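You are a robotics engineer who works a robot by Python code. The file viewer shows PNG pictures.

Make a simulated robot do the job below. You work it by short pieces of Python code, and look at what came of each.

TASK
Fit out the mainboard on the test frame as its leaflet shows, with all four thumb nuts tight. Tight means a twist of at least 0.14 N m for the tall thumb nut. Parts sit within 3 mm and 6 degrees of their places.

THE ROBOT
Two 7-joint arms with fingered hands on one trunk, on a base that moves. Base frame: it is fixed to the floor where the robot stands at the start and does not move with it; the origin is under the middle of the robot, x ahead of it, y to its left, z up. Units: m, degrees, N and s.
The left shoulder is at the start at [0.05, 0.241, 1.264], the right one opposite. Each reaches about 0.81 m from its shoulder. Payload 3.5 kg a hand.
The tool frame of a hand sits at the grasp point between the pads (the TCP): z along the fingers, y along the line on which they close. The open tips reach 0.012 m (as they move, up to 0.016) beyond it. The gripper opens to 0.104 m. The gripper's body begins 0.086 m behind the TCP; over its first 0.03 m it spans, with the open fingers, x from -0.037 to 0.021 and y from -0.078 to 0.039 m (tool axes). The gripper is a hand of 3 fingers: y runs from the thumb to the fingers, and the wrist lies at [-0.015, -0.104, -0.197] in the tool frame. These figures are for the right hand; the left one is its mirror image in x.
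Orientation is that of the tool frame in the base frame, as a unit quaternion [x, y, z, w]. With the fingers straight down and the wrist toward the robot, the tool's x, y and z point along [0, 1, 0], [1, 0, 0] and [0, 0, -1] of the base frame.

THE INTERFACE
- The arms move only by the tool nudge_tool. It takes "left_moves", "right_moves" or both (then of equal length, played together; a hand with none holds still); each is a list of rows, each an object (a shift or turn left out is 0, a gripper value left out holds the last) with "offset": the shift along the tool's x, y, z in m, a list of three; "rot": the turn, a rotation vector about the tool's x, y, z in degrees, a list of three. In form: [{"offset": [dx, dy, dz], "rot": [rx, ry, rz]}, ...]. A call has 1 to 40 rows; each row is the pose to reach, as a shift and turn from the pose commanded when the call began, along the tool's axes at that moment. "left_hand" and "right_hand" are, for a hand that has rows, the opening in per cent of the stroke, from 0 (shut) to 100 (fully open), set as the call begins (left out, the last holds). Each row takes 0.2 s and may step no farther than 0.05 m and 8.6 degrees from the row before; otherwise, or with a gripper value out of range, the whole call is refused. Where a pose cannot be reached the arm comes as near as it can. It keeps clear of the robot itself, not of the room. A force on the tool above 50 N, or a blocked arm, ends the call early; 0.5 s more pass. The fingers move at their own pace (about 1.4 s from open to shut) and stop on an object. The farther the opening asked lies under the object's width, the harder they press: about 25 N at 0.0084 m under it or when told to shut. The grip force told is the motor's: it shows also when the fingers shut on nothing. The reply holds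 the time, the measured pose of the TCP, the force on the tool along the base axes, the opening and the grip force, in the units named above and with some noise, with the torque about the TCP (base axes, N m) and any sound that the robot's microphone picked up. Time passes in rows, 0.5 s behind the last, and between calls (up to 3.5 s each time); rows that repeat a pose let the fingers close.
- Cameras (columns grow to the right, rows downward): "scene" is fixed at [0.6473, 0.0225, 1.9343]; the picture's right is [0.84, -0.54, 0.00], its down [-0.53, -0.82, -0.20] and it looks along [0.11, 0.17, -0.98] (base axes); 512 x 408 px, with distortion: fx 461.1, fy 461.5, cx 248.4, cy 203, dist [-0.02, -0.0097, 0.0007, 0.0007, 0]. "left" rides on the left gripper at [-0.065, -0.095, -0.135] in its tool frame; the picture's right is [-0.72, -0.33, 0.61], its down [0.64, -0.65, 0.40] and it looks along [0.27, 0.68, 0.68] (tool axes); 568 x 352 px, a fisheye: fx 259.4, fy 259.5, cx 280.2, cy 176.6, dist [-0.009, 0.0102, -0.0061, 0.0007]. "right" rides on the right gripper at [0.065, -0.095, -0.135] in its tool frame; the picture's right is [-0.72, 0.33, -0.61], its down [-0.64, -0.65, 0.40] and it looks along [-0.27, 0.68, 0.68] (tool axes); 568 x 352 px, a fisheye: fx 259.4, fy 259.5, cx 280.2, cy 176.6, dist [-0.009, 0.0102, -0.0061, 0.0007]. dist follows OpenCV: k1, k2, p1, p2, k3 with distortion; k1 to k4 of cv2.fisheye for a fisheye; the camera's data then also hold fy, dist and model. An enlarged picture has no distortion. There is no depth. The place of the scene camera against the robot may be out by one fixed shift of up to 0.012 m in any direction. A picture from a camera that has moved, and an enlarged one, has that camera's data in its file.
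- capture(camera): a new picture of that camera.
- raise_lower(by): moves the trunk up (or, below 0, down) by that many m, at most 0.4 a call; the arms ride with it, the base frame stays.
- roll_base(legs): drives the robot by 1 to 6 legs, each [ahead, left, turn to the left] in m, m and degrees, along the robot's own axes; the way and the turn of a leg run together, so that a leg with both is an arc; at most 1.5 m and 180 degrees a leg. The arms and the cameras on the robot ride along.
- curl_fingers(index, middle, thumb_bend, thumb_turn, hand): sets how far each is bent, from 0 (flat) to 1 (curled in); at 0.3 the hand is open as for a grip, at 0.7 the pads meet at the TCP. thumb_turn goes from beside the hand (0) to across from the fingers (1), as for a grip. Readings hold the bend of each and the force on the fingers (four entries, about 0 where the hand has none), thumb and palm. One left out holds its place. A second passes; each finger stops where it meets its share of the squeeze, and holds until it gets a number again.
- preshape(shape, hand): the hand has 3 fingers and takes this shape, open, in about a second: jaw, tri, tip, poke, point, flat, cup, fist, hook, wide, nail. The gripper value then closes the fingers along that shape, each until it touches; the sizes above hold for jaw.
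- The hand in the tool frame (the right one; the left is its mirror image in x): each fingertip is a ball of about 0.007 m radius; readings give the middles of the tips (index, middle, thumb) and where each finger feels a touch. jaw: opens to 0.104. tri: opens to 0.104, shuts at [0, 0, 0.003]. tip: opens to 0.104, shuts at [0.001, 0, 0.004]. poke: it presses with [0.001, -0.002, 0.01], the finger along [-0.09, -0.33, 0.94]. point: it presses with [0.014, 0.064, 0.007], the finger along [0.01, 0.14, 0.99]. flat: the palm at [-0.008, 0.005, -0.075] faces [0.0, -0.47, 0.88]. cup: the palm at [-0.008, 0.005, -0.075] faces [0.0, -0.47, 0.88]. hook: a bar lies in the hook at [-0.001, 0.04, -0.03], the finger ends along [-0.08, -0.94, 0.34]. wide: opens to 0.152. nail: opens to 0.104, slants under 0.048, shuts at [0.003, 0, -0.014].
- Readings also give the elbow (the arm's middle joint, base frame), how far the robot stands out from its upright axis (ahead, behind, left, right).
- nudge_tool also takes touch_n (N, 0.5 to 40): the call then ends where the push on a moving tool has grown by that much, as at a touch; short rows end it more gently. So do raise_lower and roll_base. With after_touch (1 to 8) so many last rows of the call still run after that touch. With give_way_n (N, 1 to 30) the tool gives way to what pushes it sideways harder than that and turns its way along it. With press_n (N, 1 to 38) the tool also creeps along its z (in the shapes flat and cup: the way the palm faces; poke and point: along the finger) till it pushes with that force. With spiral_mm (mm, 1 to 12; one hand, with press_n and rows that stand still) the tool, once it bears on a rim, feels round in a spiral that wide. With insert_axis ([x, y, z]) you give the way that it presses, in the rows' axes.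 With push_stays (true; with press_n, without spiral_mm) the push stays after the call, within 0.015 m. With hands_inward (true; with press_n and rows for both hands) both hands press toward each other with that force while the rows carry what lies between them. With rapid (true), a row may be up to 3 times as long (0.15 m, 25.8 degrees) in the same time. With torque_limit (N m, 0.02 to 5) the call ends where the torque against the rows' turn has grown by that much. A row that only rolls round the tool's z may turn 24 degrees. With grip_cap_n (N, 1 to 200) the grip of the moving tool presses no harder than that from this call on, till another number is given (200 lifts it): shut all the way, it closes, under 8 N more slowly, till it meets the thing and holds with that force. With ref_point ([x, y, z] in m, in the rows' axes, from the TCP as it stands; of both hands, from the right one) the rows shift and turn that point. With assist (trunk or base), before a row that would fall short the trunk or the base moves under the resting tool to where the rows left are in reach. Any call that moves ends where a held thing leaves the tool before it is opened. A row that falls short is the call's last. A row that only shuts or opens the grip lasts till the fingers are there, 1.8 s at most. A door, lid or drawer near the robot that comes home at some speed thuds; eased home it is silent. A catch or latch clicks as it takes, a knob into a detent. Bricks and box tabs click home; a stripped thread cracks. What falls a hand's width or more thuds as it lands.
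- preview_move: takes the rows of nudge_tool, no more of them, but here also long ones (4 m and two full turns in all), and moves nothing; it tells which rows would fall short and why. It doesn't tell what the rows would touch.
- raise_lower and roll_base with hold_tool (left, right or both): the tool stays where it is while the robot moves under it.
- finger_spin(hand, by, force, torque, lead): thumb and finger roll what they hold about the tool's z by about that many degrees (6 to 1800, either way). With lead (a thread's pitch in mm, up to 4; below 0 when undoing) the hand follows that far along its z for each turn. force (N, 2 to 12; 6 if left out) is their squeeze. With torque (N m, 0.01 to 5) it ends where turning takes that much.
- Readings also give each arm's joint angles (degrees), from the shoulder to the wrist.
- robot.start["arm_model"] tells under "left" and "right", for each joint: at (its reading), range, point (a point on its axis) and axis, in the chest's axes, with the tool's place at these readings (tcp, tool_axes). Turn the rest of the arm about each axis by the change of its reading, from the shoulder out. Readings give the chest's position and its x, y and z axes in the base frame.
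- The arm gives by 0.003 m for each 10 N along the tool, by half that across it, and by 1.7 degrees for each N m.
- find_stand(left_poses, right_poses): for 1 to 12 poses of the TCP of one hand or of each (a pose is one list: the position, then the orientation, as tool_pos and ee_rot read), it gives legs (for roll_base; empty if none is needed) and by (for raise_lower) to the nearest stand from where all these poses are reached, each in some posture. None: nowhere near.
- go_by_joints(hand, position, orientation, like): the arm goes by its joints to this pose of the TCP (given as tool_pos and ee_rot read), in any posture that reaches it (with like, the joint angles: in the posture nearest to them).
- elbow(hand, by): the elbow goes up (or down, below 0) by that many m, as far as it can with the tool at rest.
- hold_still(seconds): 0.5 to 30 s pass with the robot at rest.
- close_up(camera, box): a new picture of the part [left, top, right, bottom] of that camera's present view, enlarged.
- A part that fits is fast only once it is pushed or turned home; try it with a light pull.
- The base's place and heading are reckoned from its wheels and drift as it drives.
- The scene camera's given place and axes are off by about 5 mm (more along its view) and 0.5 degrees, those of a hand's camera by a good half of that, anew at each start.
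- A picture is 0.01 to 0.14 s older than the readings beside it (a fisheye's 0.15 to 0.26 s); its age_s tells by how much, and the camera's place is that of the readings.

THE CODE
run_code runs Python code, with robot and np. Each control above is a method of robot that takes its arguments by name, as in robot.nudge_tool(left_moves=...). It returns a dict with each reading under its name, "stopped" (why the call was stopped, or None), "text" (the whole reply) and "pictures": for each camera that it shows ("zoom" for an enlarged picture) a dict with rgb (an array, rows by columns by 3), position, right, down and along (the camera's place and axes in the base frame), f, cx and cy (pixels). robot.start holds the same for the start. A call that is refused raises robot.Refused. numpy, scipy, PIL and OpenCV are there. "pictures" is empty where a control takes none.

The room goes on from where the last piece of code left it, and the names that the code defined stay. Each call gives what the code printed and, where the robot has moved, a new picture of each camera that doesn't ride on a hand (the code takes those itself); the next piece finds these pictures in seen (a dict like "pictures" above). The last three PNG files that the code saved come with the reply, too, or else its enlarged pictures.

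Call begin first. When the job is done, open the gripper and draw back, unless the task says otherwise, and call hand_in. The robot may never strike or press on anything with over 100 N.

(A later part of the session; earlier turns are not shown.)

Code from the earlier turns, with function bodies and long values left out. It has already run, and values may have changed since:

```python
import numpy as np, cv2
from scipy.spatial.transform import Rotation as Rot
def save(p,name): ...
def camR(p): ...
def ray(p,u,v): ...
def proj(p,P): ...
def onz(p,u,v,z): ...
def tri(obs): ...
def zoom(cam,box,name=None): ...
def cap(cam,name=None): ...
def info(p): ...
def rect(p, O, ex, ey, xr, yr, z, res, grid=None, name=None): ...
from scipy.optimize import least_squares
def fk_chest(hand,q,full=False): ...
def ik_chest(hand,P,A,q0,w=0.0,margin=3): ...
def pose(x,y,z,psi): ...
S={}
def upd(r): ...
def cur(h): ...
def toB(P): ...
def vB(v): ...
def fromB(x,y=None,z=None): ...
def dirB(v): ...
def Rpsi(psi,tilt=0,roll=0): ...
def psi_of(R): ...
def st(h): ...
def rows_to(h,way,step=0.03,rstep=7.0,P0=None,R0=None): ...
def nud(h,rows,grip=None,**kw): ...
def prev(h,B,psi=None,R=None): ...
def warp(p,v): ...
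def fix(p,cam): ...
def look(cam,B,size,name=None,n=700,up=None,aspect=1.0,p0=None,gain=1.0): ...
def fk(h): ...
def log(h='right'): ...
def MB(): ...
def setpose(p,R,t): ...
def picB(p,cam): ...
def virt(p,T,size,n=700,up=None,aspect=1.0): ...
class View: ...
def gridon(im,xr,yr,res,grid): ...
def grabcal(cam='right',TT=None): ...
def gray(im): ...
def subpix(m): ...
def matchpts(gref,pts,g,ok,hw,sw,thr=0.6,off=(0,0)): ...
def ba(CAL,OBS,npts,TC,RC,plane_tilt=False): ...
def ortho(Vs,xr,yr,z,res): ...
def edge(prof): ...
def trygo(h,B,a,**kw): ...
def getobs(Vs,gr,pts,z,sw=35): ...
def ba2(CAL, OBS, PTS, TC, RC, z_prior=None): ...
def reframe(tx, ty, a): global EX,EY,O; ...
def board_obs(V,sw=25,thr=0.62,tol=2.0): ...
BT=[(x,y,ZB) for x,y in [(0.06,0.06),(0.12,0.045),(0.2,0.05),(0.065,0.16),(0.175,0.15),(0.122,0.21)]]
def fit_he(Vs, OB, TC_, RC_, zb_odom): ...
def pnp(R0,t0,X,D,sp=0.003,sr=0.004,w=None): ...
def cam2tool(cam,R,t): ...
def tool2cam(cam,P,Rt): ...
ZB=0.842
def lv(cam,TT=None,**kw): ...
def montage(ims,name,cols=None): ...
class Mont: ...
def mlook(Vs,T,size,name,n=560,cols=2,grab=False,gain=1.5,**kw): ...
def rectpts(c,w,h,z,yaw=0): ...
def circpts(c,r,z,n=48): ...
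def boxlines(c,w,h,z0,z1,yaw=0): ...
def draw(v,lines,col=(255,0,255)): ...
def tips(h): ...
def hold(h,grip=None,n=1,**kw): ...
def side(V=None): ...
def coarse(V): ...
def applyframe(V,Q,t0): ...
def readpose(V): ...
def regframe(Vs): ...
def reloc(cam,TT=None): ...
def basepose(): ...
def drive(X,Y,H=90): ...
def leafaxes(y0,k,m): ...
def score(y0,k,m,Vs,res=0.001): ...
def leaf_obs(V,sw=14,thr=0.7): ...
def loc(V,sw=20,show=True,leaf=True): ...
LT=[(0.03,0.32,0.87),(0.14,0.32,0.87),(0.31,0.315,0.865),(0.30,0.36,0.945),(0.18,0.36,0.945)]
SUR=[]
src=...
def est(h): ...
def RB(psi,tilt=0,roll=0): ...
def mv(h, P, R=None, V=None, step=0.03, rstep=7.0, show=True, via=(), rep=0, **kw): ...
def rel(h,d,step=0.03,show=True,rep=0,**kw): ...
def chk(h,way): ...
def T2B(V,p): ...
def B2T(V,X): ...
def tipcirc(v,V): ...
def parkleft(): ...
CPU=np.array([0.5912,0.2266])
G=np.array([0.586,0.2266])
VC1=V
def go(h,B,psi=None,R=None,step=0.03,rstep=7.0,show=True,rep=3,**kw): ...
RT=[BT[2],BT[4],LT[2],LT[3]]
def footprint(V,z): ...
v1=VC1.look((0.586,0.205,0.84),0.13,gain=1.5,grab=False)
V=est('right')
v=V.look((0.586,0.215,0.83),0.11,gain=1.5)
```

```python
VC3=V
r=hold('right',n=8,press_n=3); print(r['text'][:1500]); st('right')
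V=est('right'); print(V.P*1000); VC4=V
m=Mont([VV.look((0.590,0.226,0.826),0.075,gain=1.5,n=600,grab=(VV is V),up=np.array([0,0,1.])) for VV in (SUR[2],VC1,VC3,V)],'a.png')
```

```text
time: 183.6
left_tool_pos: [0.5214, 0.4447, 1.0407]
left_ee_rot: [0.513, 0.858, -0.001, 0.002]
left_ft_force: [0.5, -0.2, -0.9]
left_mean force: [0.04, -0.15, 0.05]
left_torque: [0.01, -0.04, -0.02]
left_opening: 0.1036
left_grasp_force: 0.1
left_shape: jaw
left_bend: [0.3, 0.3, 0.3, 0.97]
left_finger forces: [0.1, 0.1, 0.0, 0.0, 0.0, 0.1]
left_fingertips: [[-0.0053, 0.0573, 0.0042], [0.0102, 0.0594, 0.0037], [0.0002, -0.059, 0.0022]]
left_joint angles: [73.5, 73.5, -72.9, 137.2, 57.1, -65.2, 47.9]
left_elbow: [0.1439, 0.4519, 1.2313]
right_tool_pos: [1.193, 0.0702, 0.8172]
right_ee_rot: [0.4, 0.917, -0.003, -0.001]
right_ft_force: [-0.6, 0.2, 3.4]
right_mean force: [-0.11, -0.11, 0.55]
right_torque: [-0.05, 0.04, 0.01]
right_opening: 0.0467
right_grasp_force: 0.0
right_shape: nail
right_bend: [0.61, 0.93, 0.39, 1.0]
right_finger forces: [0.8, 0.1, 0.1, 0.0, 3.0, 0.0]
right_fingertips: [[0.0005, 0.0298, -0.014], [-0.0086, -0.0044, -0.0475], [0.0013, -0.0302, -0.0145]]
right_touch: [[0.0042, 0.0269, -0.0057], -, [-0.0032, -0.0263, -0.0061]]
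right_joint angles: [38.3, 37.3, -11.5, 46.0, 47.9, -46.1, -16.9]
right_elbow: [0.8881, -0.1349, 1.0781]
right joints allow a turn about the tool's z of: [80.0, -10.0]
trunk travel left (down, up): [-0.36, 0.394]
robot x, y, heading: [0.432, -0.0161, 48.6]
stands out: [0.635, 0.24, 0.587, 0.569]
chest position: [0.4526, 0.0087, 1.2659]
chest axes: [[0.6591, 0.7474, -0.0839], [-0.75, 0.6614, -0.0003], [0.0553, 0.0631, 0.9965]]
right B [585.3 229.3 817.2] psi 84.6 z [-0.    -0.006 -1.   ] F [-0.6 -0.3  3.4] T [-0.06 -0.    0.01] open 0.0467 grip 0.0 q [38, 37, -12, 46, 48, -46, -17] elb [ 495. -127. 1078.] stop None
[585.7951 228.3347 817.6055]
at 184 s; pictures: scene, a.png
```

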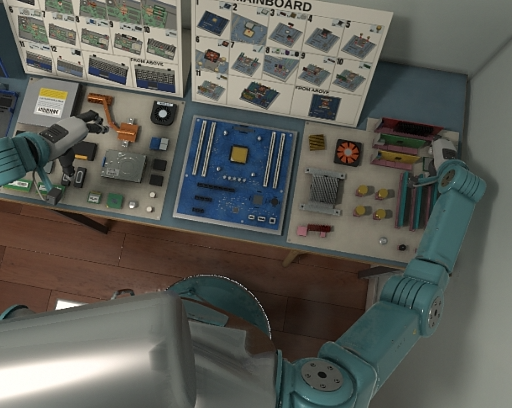

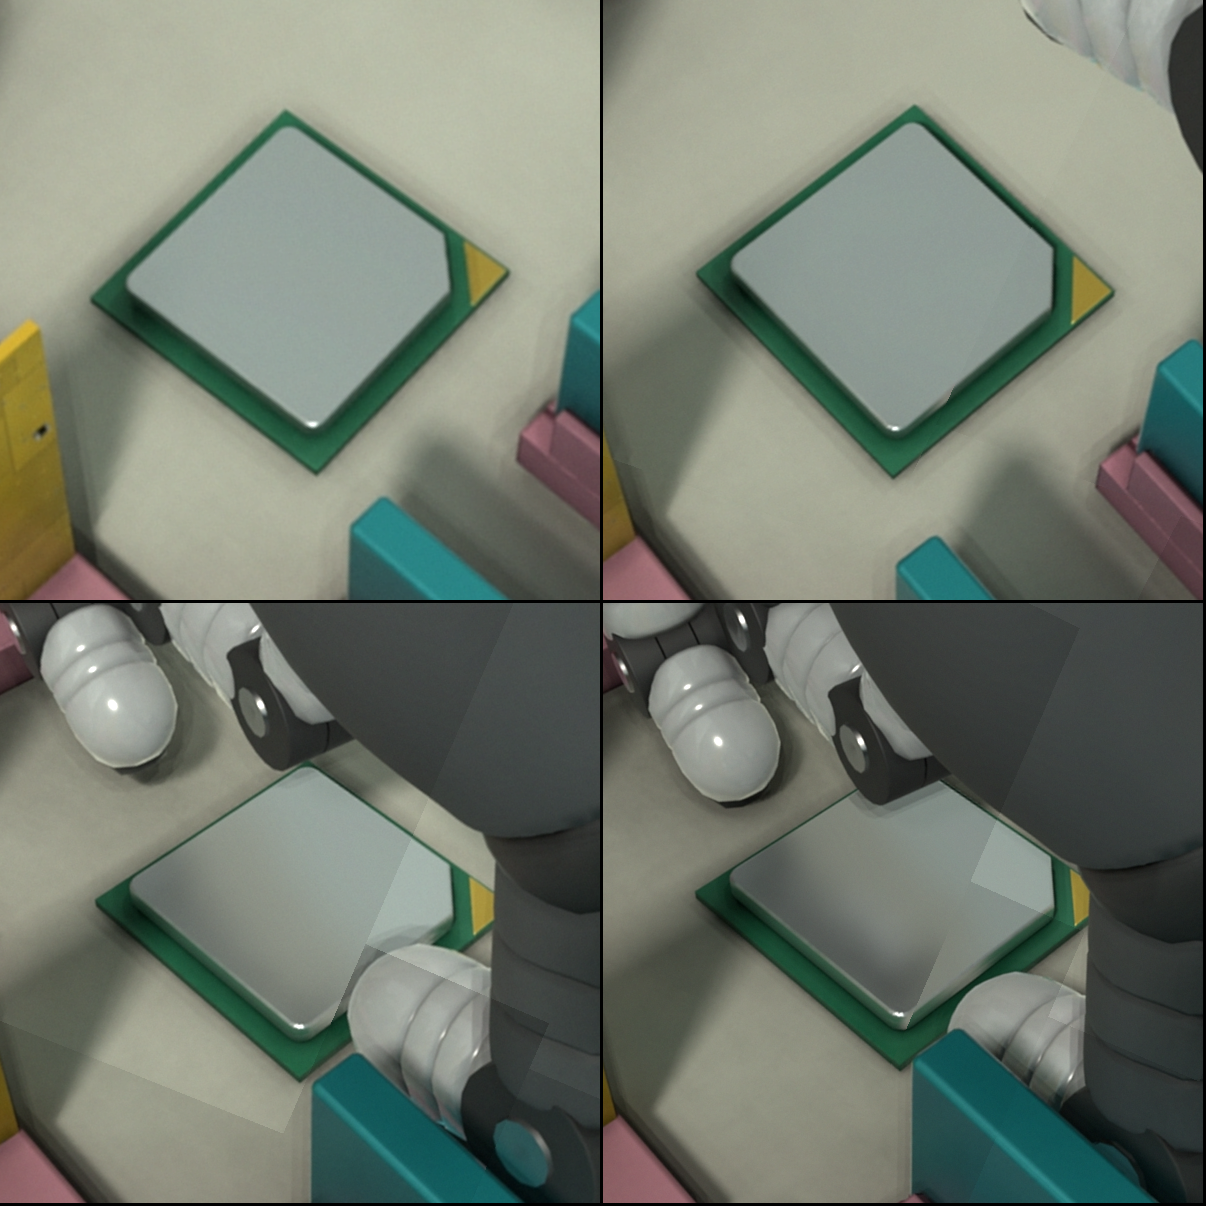

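```python
ZM=0.8235
def fing(h='right'): print(S[h+'_shape'],'open',S[h+'_opening'],'grip',S[h+'_grasp_force'],'ff',S[h+'_finger forces'],'tips',(np.array(S[h+'_fingertips'])*1000).round(1).tolist(),'touch',S.get(h+'_touch'))
_upd=upd
def upd(r):
    for k in ('left_touch','right_touch'): S.pop(k,None)
    for l in r['text'].split('\n'):
        if l.split(':')[0] not in r or 'sound' in l or 'hear' in l: 
            if 'joints allow' not in l: print('  >>',l)
    return _upd(r)
r=hold('right',0,n=10,press_n=3,grip_cap_n=5); st('right'); fing()
V=est('right'); V.look((0.590,0.226,0.826),0.09,'a.png',gain=1.5)
```

```text
right B [585.3 229.5 816.8] psi 84.6 z [-0.001 -0.004 -1.   ] F [0.9 0.2 3.4] T [0.04 0.04 0.  ] open 0.0327 grip 4.6 q [38, 37, -12, 46, 48, -46, -17] elb [ 493. -130. 1077.] stop None
nail open 0.0327 grip 4.6 ff [8.1, 0.0, 0.0, 0.0, 5.6, 0.0] tips [[1.8, 23.1, -13.3], [-9.2, -2.7, -57.2], [1.6, -24.4, -15.2]] touch [[0.0, 0.0179, -0.0079], None, [0.0051, -0.0199, -0.0079]]
at 186 s; pictures: scene, a.png
```

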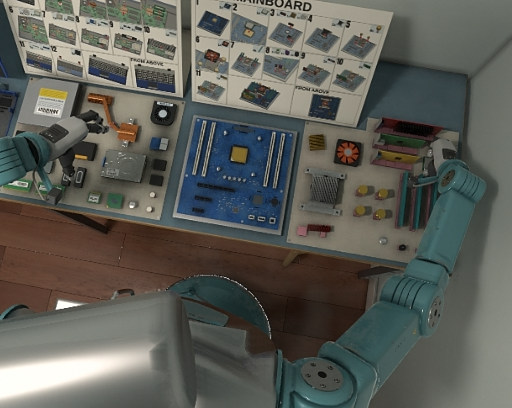

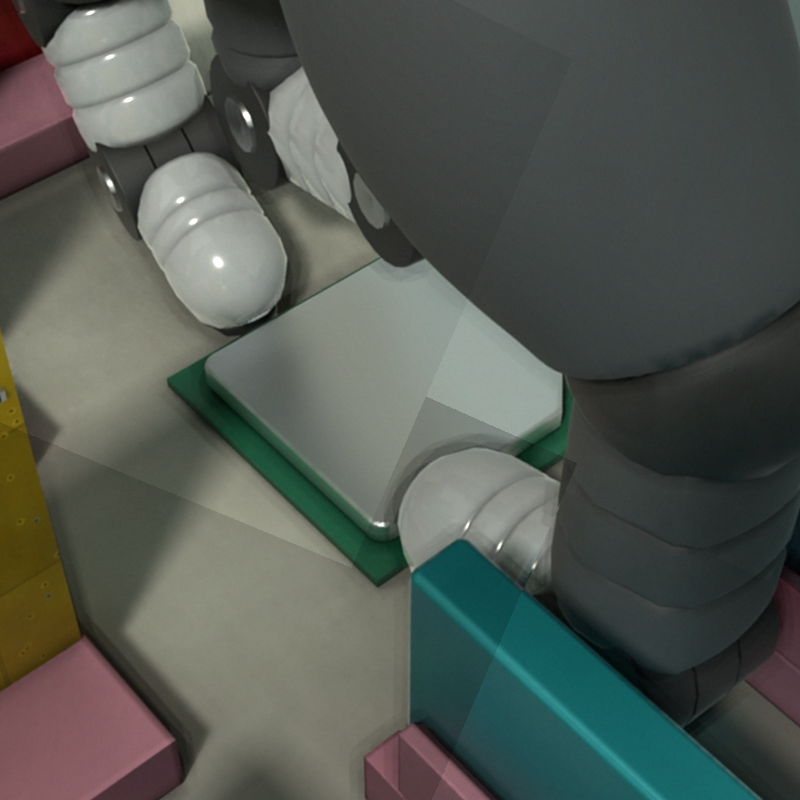

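```python
VC5=V
rel('right',(0,0,0.008),step=0.004,rep=2); fing()
V=est('right')
def toollook(V,p,size,n=640,gain=1.5,grab=True):
    return V.look(T2B(V,p),size,n=n,gain=gain,up=-V.Rt[:,2],grab=grab)
Mont([toollook(VC5,(-0.004,0,-0.008),0.08,grab=False),toollook(V,(-0.004,0,-0.008),0.08)],'a.png')
```

```text
right B [584.3 228.3 822. ] psi 84.6 z [-0.002 -0.007 -1.   ] F [-0.3 -0.8 -1.3] T [ 0.02 -0.02  0.  ] open 0.0319 grip 5.1 q [38, 38, -12, 48, 47, -47, -15] elb [ 491. -133. 1076.] stop None
nail open 0.0319 grip 5.1 ff [4.9, 0.0, 0.0, 0.1, 4.8, 0.0] tips [[2.1, 23.1, -13.1], [-9.2, -2.7, -57.2], [1.6, -24.4, -15.2]] touch [[-0.003, 0.0183, -0.0071], None, [0.0042, -0.0203, -0.0077]]
at 187 s; pictures: scene, a.png
```

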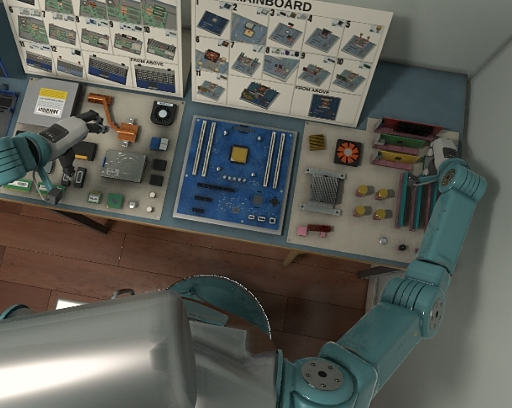

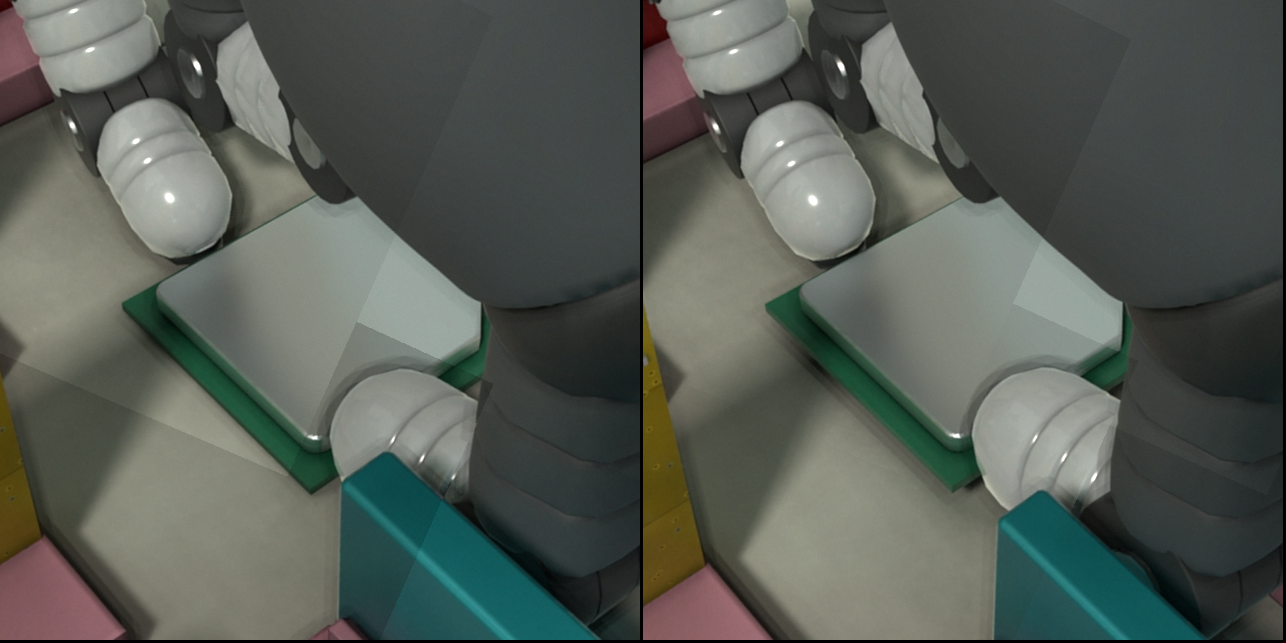

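```python
VH0=V
rel('right',(0,0,0.075),step=0.008,rep=2); fing()
go('right',(0.50,0.16,0.90),85,step=0.012); fing()
go('right',(0.28,0.14,0.90),70,step=0.012); fing()
V=lv('right',[BT[1],BT[2],BT[4],LT[1],LT[2]])
Mont([toollook(VH0,(-0.004,0,-0.008),0.08,grab=False),toollook(V,(-0.004,0,-0.008),0.08)],'a.png')
```

```text
right B [585.7 226.1 897.7] psi 84.6 z [-0.002 -0.007 -1.   ] F [ 0.   0.6 -0.7] T [-0.01  0.01 -0.01] open 0.0318 grip 4.8 q [36, 44, -10, 64, 46, -59, -6] elb [ 518. -149. 1090.] stop None
nail open 0.0318 grip 4.8 ff [4.7, 0.0, 0.0, 0.0, 4.9, 0.1] tips [[2.1, 23.1, -13.1], [-9.2, -2.7, -57.2], [1.6, -24.4, -15.2]] touch [[-0.0025, 0.0173, -0.0068], None, [0.0016, -0.0198, -0.0067]]
right B [499.3 160.9 899.6] psi 84.9 z [ 0.001 -0.004 -1.   ] F [-0.1 -0.1  0. ] T [-0.01  0.   -0.01] open 0.0327 grip 5.1 q [15, 46, -5, 97, 38, -66, 16] elb [ 529. -222. 1061.] stop None
nail open 0.0327 grip 5.1 ff [5.9, 0.0, 0.1, 0.1, 5.9, 0.0] tips [[2.4, 23.5, -13.4], [-9.2, -2.7, -57.2], [0.8, -25.0, -13.9]] touch [[-0.0028, 0.0182, -0.0078], None, [0.0048, -0.0203, -0.0081]]
right B [280.2 139.9 899.3] psi 70.4 z [ 0.001  0.006 -1.   ] F [ 0.4 -0.2 -1.1] T [ 0.01 -0.01 -0.01] open 0.0317 grip 5.0 q [21, 20, -27, 113, -3, -93, 48] elb [ 403. -181.  995.] stop None
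nail open 0.0317 grip 5.0 ff [4.9, 0.0, 0.1, 0.0, 4.9, 0.0] tips [[2.4, 23.5, -13.4], [-9.2, -2.7, -57.2], [2.2, -25.4, -13.3]] touch [[-0.0028, 0.0183, -0.0079], None, [-0.0003, -0.02, -0.0064]]
loc right [244, 137] rms 0.18 sd [0.06 0.05 0.05] tcp [280.79 140.5  899.51] vs read [ 0.7  0.8 -0.1] rot [-0.03 -0.02 -0.01]
at 197 s; pictures: scene, a.png
```

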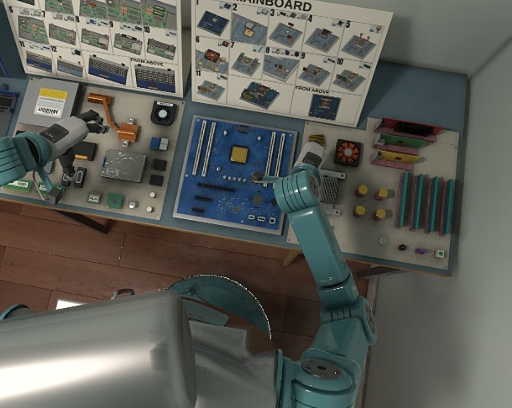

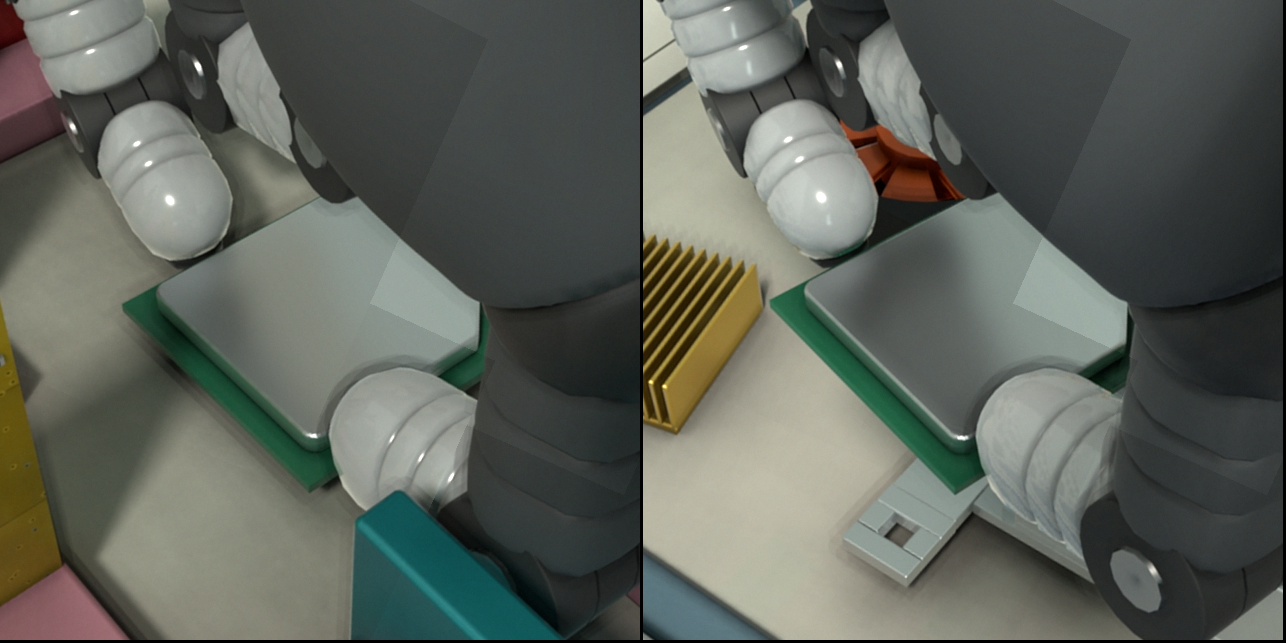

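```python
VR=V
go('left',(-0.02,0.08,1.0),R=Rpsi(40)); go('left',(0.12,0.11,0.96),R=Rpsi(20,-5,0))
VL=lv('left',[BT[1],BT[2],BT[4],LT[1],LT[2]])
c=T2B(VR,(-0.004,0,-0.008))
m=Mont([VR.look(c,0.07,n=640,gain=1.5,grab=False,up=np.array([0,0,1.])),VL.look(c,0.07,n=640,gain=1.5,up=np.array([0,0,1.]))],'a.png')
print(chk('right',[((0.2,0.15,0.9),(40,)),((0.122,0.167,0.89),(0,)),((0.122,0.167,0.84),(0,))]))
```

```text
left B [-21.3  79.5 999.1] psi 39.8 z [-0.002  0.    -1.   ] F [-0.7 -0.2 -0.7] T [-0.01 -0.01 -0.03] open 0.1036 grip 0.0 q [74, 47, -79, 123, 59, -60, 28] elb [-372.  -84. 1186.] stop None
left B [120.1 110.6 959.8] psi 20.0 z [ 0.082  0.033 -0.996] F [ 0.2  0.2 -0.1] T [ 0.01 -0.01  0.  ] open 0.1036 grip 0.1 q [72, 23, -83, 97, 66, -48, 4] elb [-256.  -24. 1156.] stop None
loc left [294, 67] rms 0.22 sd [0.14 0.09 0.14] tcp [120.44 110.33 959.3 ] vs read [ 0.2 -0.4 -0.7] rot [0.03 0.05 0.09]
right hand would fall short: row 2, 3, 4, 5 (row 2: the arm would meet the other arm; short by 0.014 m and 6.0 degrees; the last pose is in reach with the trunk moved by -0.15 m; with assist the robot looks for a place from which the rows are in reach)
right fingertips at the last pose, as now bent (base frame): [[0.825, 0.319, 0.855], [0.798, 0.328, 0.898], [0.789, 0.351, 0.855]]
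False
at 200 s; pictures: scene, a.png
```

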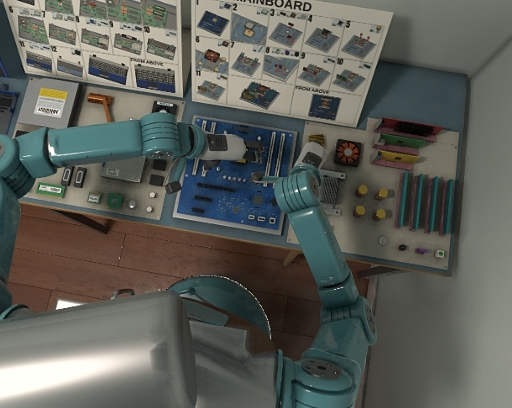

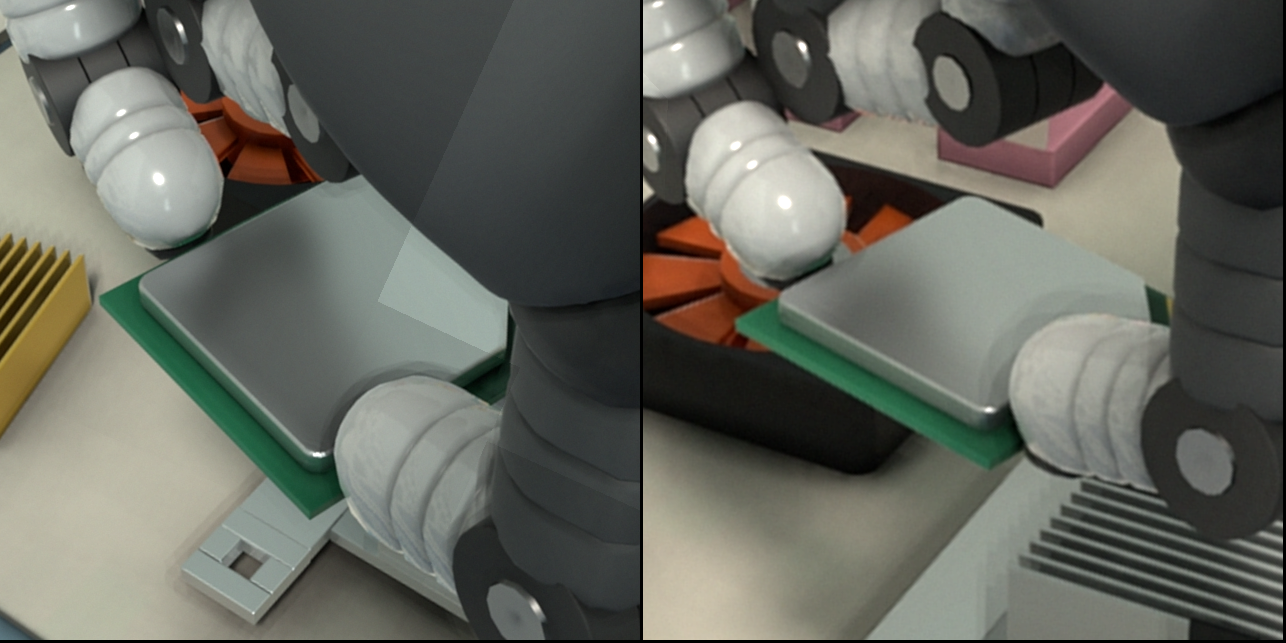

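```python
mc=Mont([VV.look((0.590,0.226,0.826),0.075,gain=1.5,n=600,grab=False,up=np.array([0,0,1.])) for VV in (SUR[2],VC1,VC3,VC4)],None)
mc.tri((316,471),(893,475),(300,1077),(901,1065),lab='FL'); mc.tri((91,298),(697,272),(96,901),(696,891),lab='BL')
mc.tri((447,235),(1053,248),(450,875),(1052,857),lab='ch1'); mc.tri((451,291),(1052,307),(453,913),(1055,902),lab='ch2')
for z,pp in ((0.825,[(893,475),(697,272),(914,105),(1114,292)]),(0.828,[(894,430),(732,263),(913,123),(1053,248),(1052,307)])):
    q=np.array([mc.onz(p,z) for p in pp])[:,:2]*1000
    if z==0.825: c0=q.mean(0); e=(q[3]-q[0]+q[2]-q[1]); a0=np.arctan2(e[1],e[0]); print(c0,np.degrees(a0))
    print(((q-c0)@np.array([[np.cos(a0),-np.sin(a0)],[np.sin(a0),np.cos(a0)]])).round(1))
src=r'''
def fitpose(m,P0,R0,pts=(),lines=(),sp=0.01,sr=0.2,show=True):
    # pts: (model point, (u,v)); lines: (model a, model b, (u,v))
    sp=np.broadcast_to(sp,3); sr=np.broadcast_to(sr,3)
    def f(x):
        R=R0@Rot.from_rotvec(x[3:]).as_matrix(); P=P0+R0@x[:3]; e=[]
        for X,uv in pts:
            v,u,w=m.at(*uv); e+=list(proj(v,P+R@np.array(X))-[u,w])
        for A,Bq,uv in lines:
            v,u,w=m.at(*uv); a,b=proj(v,P+np.array([A,Bq])@R.T); d=(b-a)/np.linalg.norm(b-a); q=np.array([u,w])-a; e.append(d[0]*q[1]-d[1]*q[0])
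        return np.r_[np.array(e)/1.5,x[:3]/sp,x[3:]/sr]
    s=least_squares(f,np.zeros(6),x_scale=[.001]*3+[.01]*3); x=s.x; sd=np.sqrt(np.diag(np.linalg.inv(s.jac.T@s.jac)))
    if show: print('res px',(s.fun[:-6]*1.5).round(1),'sd mm',(sd[:3]*1000).round(2),'deg',np.degrees(sd[3:]).round(2))
    return P0+R0@x[:3],R0@Rot.from_rotvec(x[3:]).as_matrix()
def Rz(a): return Rot.from_euler('z',a,degrees=True).as_matrix()
def place(lines,P,R): return [P+np.array(L)@R.T for L in lines]
def showpose(P,R,lab=''): print(lab,(P*1000).round(2),'rxyz',Rot.from_matrix(R).as_euler('xyz',degrees=True).round(2))
'''
open('lib13.py','w').write(src); exec(src)
```

```text
FL [576.07 210.07 819.83] h -22.2 [0.2 0.4 0.8 0.5]
BL [573.28 247.04 821.92] h -20.1 [0.4 0.2 0.9 0.7]
ch1 [610.81 220.25 823.18] h -18.8 [0.3 0.6 1.4 1.1]
ch2 [604.11 213.28 825.65] h -16.4 [0.1 0.3 0.8 0.6]
[592.0828 228.1777] 3.031003431210526
[[-18.6 -18.6]
 [-18.5  18.6]
 [ 18.5  18.7]
 [ 18.6 -18.7]]
[[-15.5 -15.3]
 [-15.3  15.3]
 [ 15.3  15.3]
 [ 16.  -10.1]
 [ 10.2 -16. ]]
at 200 s; pictures: none, as the robot has not moved
```

```python
h1,h2,s_,i_=0.0014,0.0045,0.0186,0.0153
F=np.diag([-1,1,-1.])
P,R=fitpose(m,T2B(VR,(-0.004,0,-0.007)),VR.Rt@F,
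 pts=[((-s_,s_,h1),(101,297)),((-s_,-s_,h1),(311,514)),((-i_,i_,h2),(140,286)),((0.016,-0.0101,h2),(506,303)),((0.0102,-0.016,h2),(507,339)),
      ((-s_,s_,h1),(736,321)),((-s_,-s_,h1),(991,460)),((-i_,i_,h2),(779,297)),((i_,i_,h2),(970,197)),((0.016,-0.0101,h2),(1143,277))],
 lines=[((-0.016,0.016,h2),(0.016,0.016,h2),(325,183)),((-0.016,-0.016,h2),(0.016,-0.016,h2),(480,354))])
CPUM=[rectpts((0,0),0.0372,0.0372,h1),np.array([[-.016,-.016,h2],[.0102,-.016,h2],[.016,-.0101,h2],[.016,.016,h2],[-.016,.016,h2],[-.016,-.016,h2]])]
for v in m.vs: draw(v,place(CPUM,P,R))
Mont(m.vs,'a.png')
HP,HR=B2T(VR,P),VR.Rt.T@R; showpose(HP,F@HR,'in hand')
parkleft()
print(chk('right',[((0.2,0.15,0.9),(40,)),((0.122,0.167,0.89),(0,)),((0.122,0.167,0.84),(0,))]))
```

```text
res px [ -2.1   1.9  -1.2  -2.1  -0.8  -3.1   1.3 -12.1  -0.7   6.4   1.2   0.7  -0.6  -0.5   0.9   0.7  -0.9   1.8   0.1   1.3   0.6  -6.5] sd mm [0.16 0.2  0.22] deg [0.28 0.28 0.2 ]
in hand [-5.61 -0.65 -5.86] rxyz [0.36 1.8  4.7 ]
left B [-164.3   58.3 1040.9] psi 69.9 z [ 0.004  0.003 -1.   ] F [ 0.9 -0.4  0.2] T [ 0.01 -0.01  0.  ] open 0.1036 grip 0.0 q [73, 74, -73, 138, 57, -66, 48] elb [-450. -188. 1232.] stop None
True
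at 204 s; pictures: scene, a.png
```

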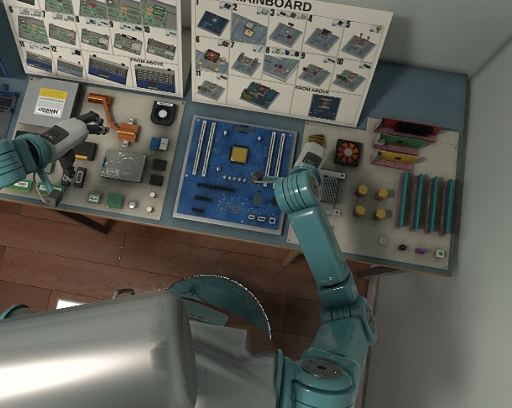

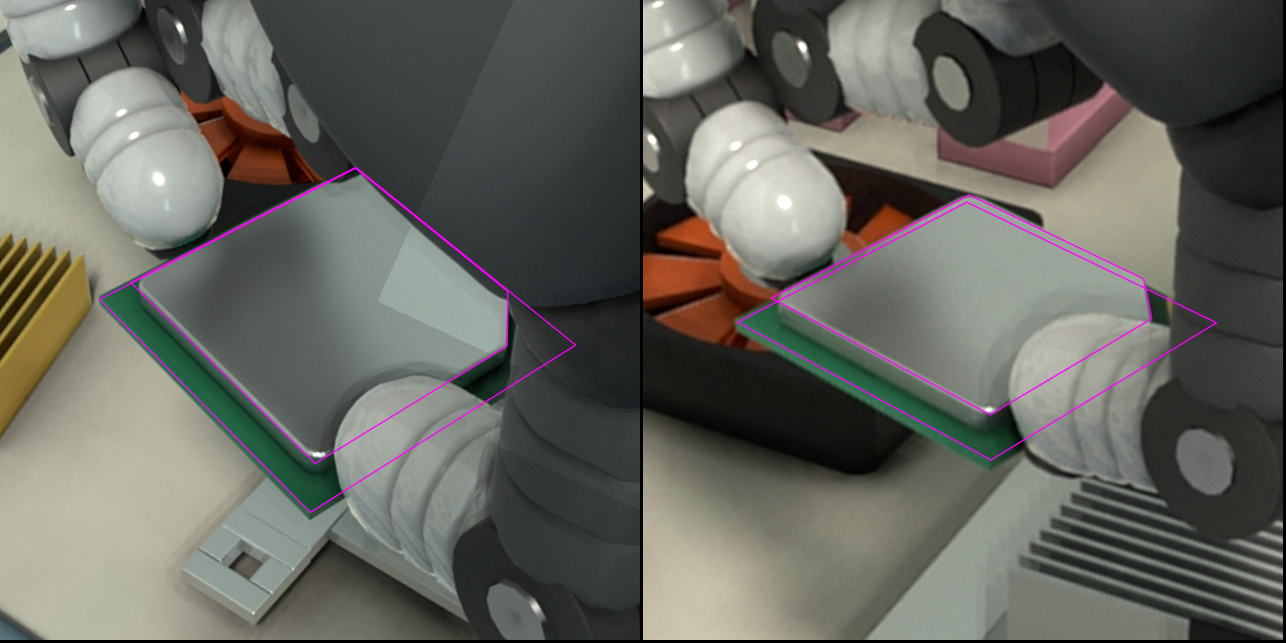

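```python
P,R=fitpose(m,T2B(VR,(-0.004,0,-0.007)),VR.Rt@F,
 pts=[((-s_,s_,h1),(101,297)),((-s_,-s_,h1),(311,514)),((-i_,i_,h2),(140,286)),
      ((-s_,s_,h1),(736,321)),((-s_,-s_,h1),(991,460)),((-i_,i_,h2),(779,297)),((i_,i_,h2),(970,197)),((0.016,-0.0101,h2),(1143,277))],
 lines=[((-0.016,0.016,h2),(0.016,0.016,h2),(325,183)),((-0.016,-0.016,h2),(0.016,-0.016,h2),(480,357)),((0.0102,-0.016,h2),(0.016,-0.0101,h2),(507,320))])
HP,HR=B2T(VR,P),VR.Rt.T@R; showpose(HP,F@HR,'in hand')
r=upd(robot.roll_base(legs=[[0,0.17,0]],hold_tool='right')); st('right'); st('left'); fing(); print(basepose())
upd(robot.hold_still(seconds=0.6))
V=reloc('right',[BT[1],BT[2],BT[4],BT[5],LT[1],LT[2]]); STV=[V]
Mont([toollook(VR,(-0.004,0,-0.008),0.08,grab=False),toollook(V,(-0.004,0,-0.008),0.08)],'a.png')
```

```text
res px [-1.5  2.  -0.8 -2.  -0.4 -3.   1.5  1.1 -0.4  0.2  1.1  1.  -0.7 -0.   0.3 -0.3  1.7 -3.1 -0.1] sd mm [0.17 0.21 0.22] deg [0.29 0.31 0.21]
in hand [-5.72 -0.59 -5.88] rxyz [0.43 1.28 4.69]
right B [281.7 138.9 900.2] psi 69.8 z [ 0.003  0.007 -1.   ] F [-0.8 -0.6  0.4] T [ 0.01 -0.01 -0.03] open 0.0317 grip 5.0 q [12, 37, -7, 109, 18, -78, 37] elb [ 326. -228. 1028.] stop None
left B [-331.7   59.9 1041.7] psi 69.6 z [ 0.004  0.003 -1.   ] F [1.4 0.3 0.7] T [-0.04 -0.02  0.  ] open 0.1036 grip 0.0 q [73, 74, -73, 138, 57, -66, 48] elb [-620. -185. 1232.] stop None
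nail open 0.0317 grip 5.0 ff [4.9, 0.0, 0.1, 0.0, 4.9, 0.1] tips [[2.3, 21.5, -13.9], [-9.2, -2.7, -57.2], [2.2, -25.4, -13.3]] touch [[-0.0036, 0.0175, -0.0075], None, [-0.0006, -0.02, -0.0071]]
(array([-0.1011, -0.3436]), np.float64(90.17589260742929))
coarse 0.73 0.0 2 -2
loc right [302, 140] rms 0.17 sd [0.05 0.05 0.04] tcp [280.85 139.76 899.01] vs read [ 0.1  0.  -0.8] rot [0.02 0.14 0.22]
frame moved [-0.7  1.1] -0.22 resid [[0.0, 0.0, -0.8]]
at 209 s; pictures: scene, a.png
```

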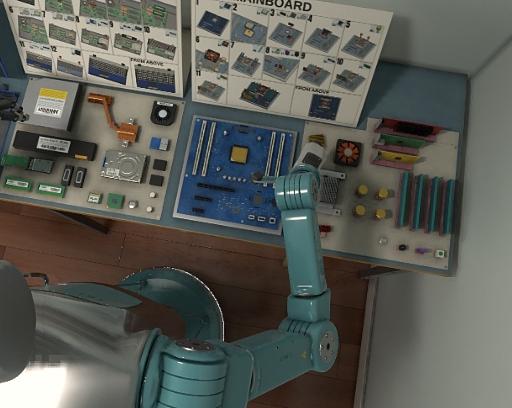

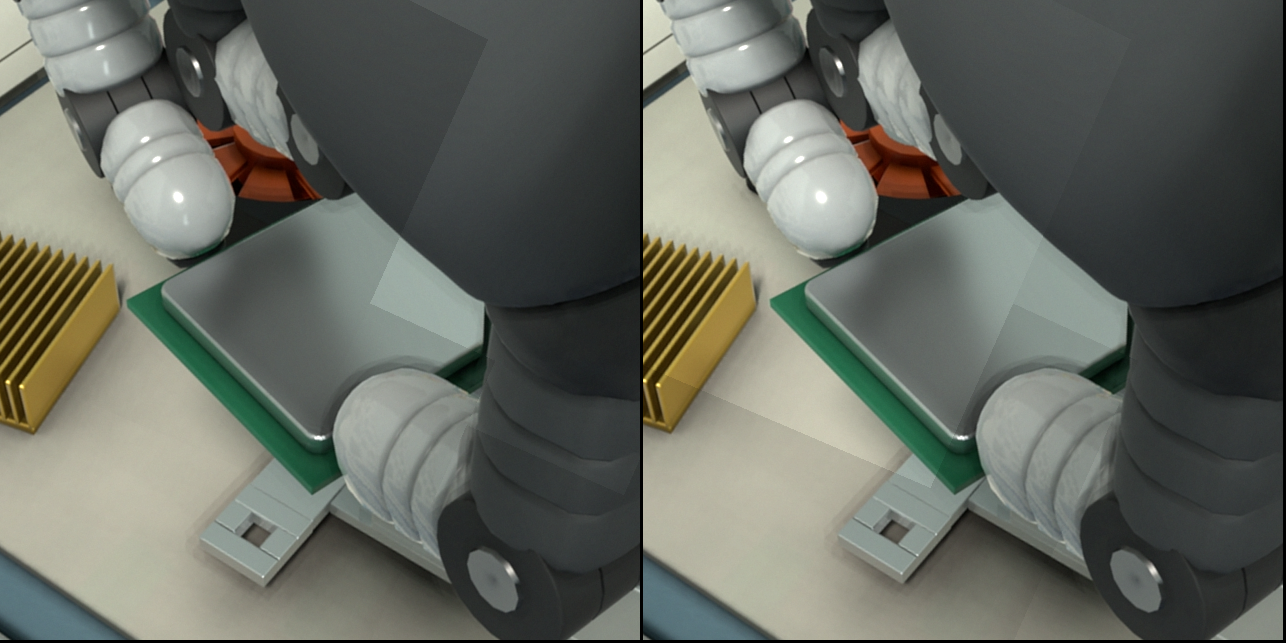

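```python
src=r'''
def toolfor(Pp,Rp,HP,HR,level=True):
    Rt=Rp@HR.T
    if level:
        y=Rt[:,1]; Rt=RB(np.degrees(np.arctan2(y[1],y[0])))
    return np.array(Pp)-Rt@HP,Rt
def held(V,HP,HR): return T2B(V,HP),V.Rt@HR
'''
open('lib14.py','w').write(src); exec(src)
SOCK=np.array([0.1219,0.1671,ZB+0.0019])
Pt,Rt=toolfor(SOCK,Rz(-90),HP,HR); print(Pt,psi_of(MB().T@Rt))
print(chk('right',[((0.2,0.16,0.9),(30,)),((Pt[0],Pt[1],0.885),(-4.7,)),(Pt,(-4.7,))]))
mv('right',(0.2,0.16,0.895),RB(30),V,step=0.012,rstep=4,rep=1)
mv('right',Pt+[0,0,0.035],Rt,step=0.012,rstep=4,rep=3); fing()
BA=[BT[3],BT[4],BT[5],(0.17,0.22,ZB),LT[2],LT[4]]
V=lv('right',BA); STV.append(V); showpose(*held(V,HP,HR),'cpu')
v=toollook(V,(-0.004,0,0.01),0.11,n=800); draw(v,place(CPUM,*held(V,HP,HR))); save(v,'a.png'); save(V.raw,'b.png')
```

```text
[0.123  0.1728 0.838 ] -4.689672925310009
True
right B [198.3 162.3 895.1] psi 30.0 z [ 0.002  0.002 -1.   ] F [-0.  -0.3 -0.5] T [0.   0.01 0.02] open 0.0316 grip 4.3 q [27, 13, -18, 99, -18, -105, 69] elb [ 205. -153.  999.] stop None
right B [185.  162.3 889.7] psi 22.8 z [-0.001  0.004 -1.   ] F [-0.5  0.7 -0.1] T [0.01 0.01 0.  ] open 0.0194 grip 0.0 q [28, 9, -19, 94, -22, -108, 74] elb [ 182. -144.  999.] stop stopped in row 4 (right hand): the held thing left the tool; the commanded pose is now the measured one
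nail open 0.0194 grip 0.0 ff [0.1, 0.0, 0.0, 0.0, 0.0, 0.0] tips [[3.1, 15.7, -14.0], [-9.1, -4.1, -46.7], [2.2, -19.4, -15.0]] touch None
loc right [204, 78] rms 0.41 sd [0.08 0.09 0.05] tcp [184.83 161.27 889.62] vs read [-0.  -0.4 -0.3] rot [0.15 0.12 0.09]
cpu [186.54 155.74 895.47] rxyz [  0.44   1.63 -62.42]
at 213 s; pictures: scene, a.png, b.png
```

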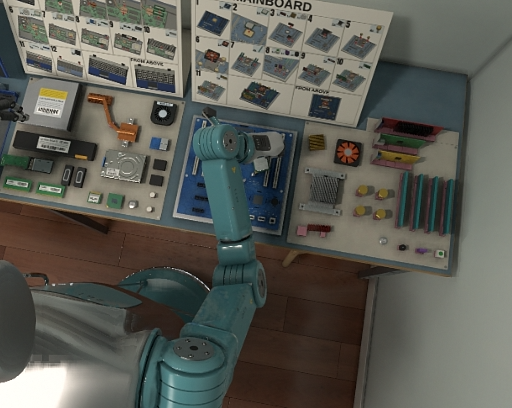

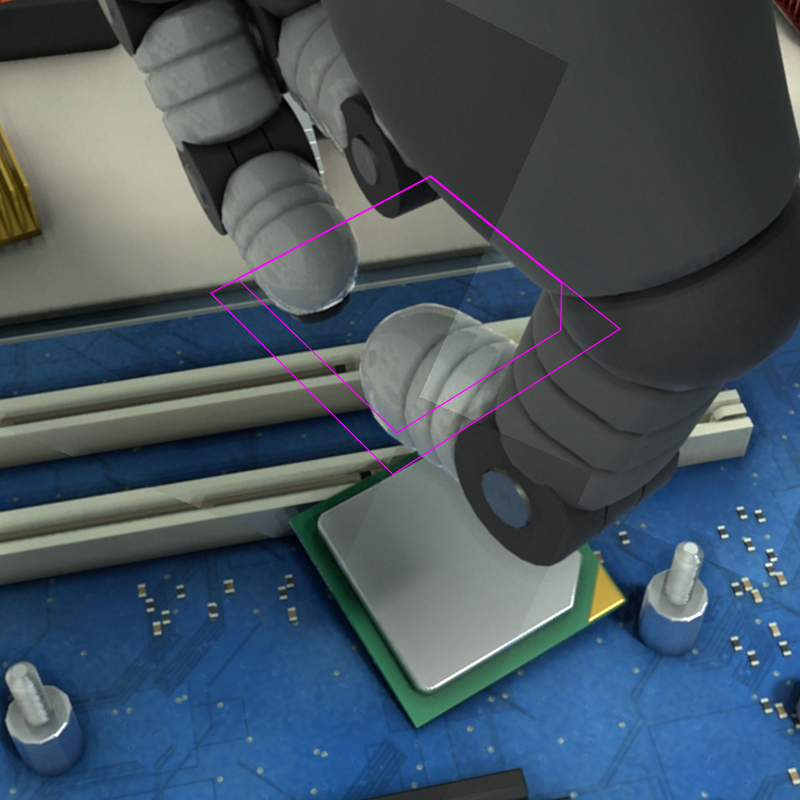

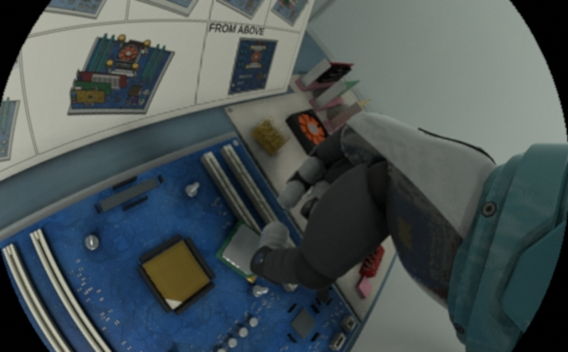

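```python
VA=V
upd(robot.preshape(shape='tip',hand='right'))
go('right',(0.2,0.12,0.93),40)
BA=[BT[2],BT[3],BT[4],BT[5],LT[1],LT[2]]
V1=lv('right',BA); STV.append(V1); c=(0.178,0.152,0.848); V1.tile(c,0.08)
go('right',(0.25,0.17,0.91),100)
V2=lv('right',BA); STV.append(V2); V2.tile(c,0.08)
m=Mont([VV.look(c,0.08,n=640,gain=1.5,grab=False,up=np.array([0,0,1.])) for VV in (V1,V2)],'a.png')
V1.top((0.09,0.24),(0.09,0.22),ZB+0.004,0.00015,'b.png',0.01)
```

```text
right B [198.7 119.9 931.3] psi 40.5 z [ 0.002  0.002 -1.   ] F [ 0.6  0.1 -0.4] T [ 0.03 -0.06 -0.02] open 0.1003 grip 0.1 q [21, 18, -16, 116, -12, -110, 59] elb [ 228. -184.  994.] stop None
loc right [403, 163] rms 0.27 sd [0.06 0.05 0.03] tcp [199.16 119.26 931.18] vs read [ 0.  -0.9 -0.2] rot [0.02 0.18 0.02]
right B [251.2 171.4 908.9] psi 99.5 z [-0.003  0.007 -1.   ] F [-0.6  0.2  0.3] T [ 0.01  0.02 -0.01] open 0.1003 grip 0.1 q [20, 40, -9, 100, 40, -70, 6] elb [ 335. -201. 1044.] stop None
loc right [298, 83] rms 0.24 sd [0.09 0.06 0.06] tcp [251.1  170.95 909.05] vs read [ 0.1 -0.6 -0.4] rot [-0.01  0.02  0.04]
at 218 s; pictures: scene, a.png, b.png
```

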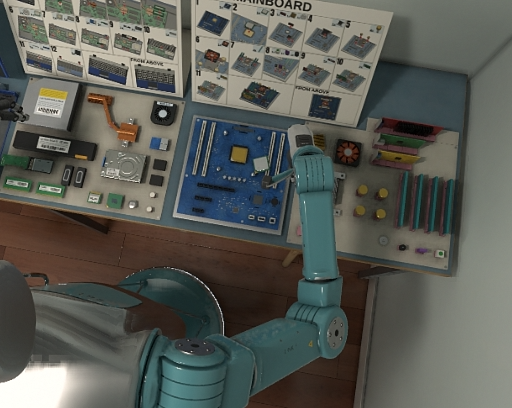

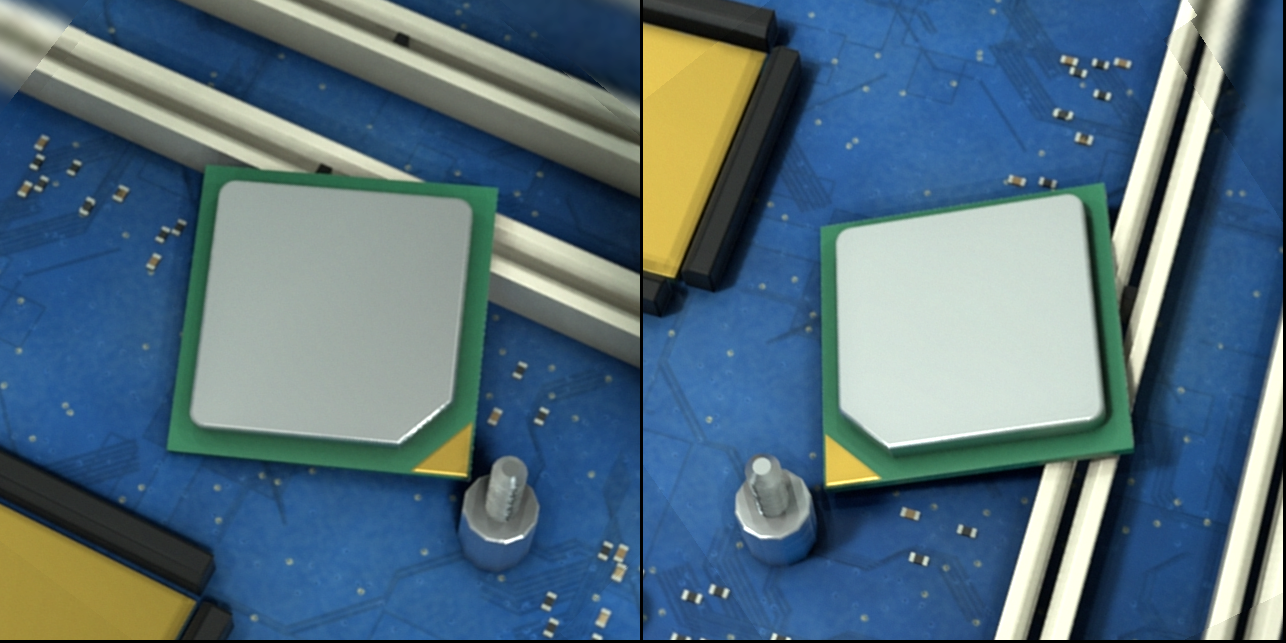

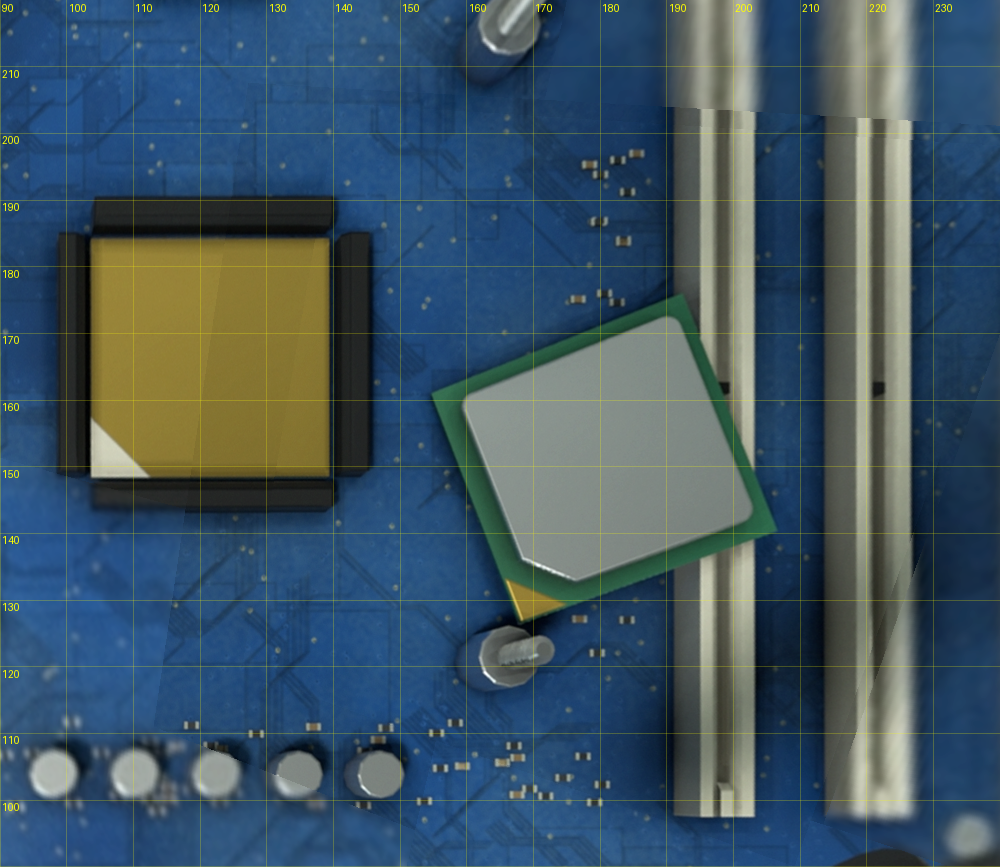

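```python
P,R=fitpose(m,np.array([0.178,0.151,0.847]),Rz(-70),
 pts=[((s_,-s_,h1),(467,478)),((s_,s_,h1),(498,188)),((-s_,s_,h1),(206,166)),((-s_,-s_,h1),(168,450)),
      ((s_,-s_,h1),(827,486)),((s_,s_,h1),(1133,450)),((-s_,s_,h1),(1103,183)),((-s_,-s_,h1),(821,227))])
showpose(P,R); print((place(CPUM,P,R)[0]-[0,0,ZB])*1000); print('normal',R[:,2])
for v in m.vs: draw(v,place(CPUM,P,R))
Mont(m.vs,'a.png'); CP,CR=P,R
m.tri((451,402),(842,412),lab='ch'); print(CR.T@(m.tri((399,441),(889,445),lab='ch')-CP)*1000)
m.tri((508,470),(762,467),lab='stud FR top')
m.tri((402,39),(402,39),lab='x') if 0 else None
```

```text
res px [ 1.  -1.  -2.2  1.2  0.6 -0.6 -0.4 -2.5 -0.8  2.1 -1.1 -1.7 -0.8  1.3  0.3  0.1] sd mm [0.09 0.09 0.21] deg [0.57 0.5  0.18]
 [179.43 150.62 846.57] rxyz [ 10.86  -3.2  -70.29]
[[155.7675 161.7474   1.3992]
 [168.2912 126.7806   3.4784]
 [202.5529 139.4681  10.479 ]
 [190.0291 174.4348   8.3999]
 [155.7675 161.7474   1.3992]]
normal [-0.196  -0.0119  0.9805]
ch [169.89 130.91 860.79] h 18.8 [0.1 0.1]
ch [172.42 137.73 836.05] h -5.9 [0. 0.]
[  9.1742 -12.84    -8.7829]
stud FR top [164.04 121.21 863.58] h 21.6 [0. 0.]
at 218 s; pictures: a.png
```

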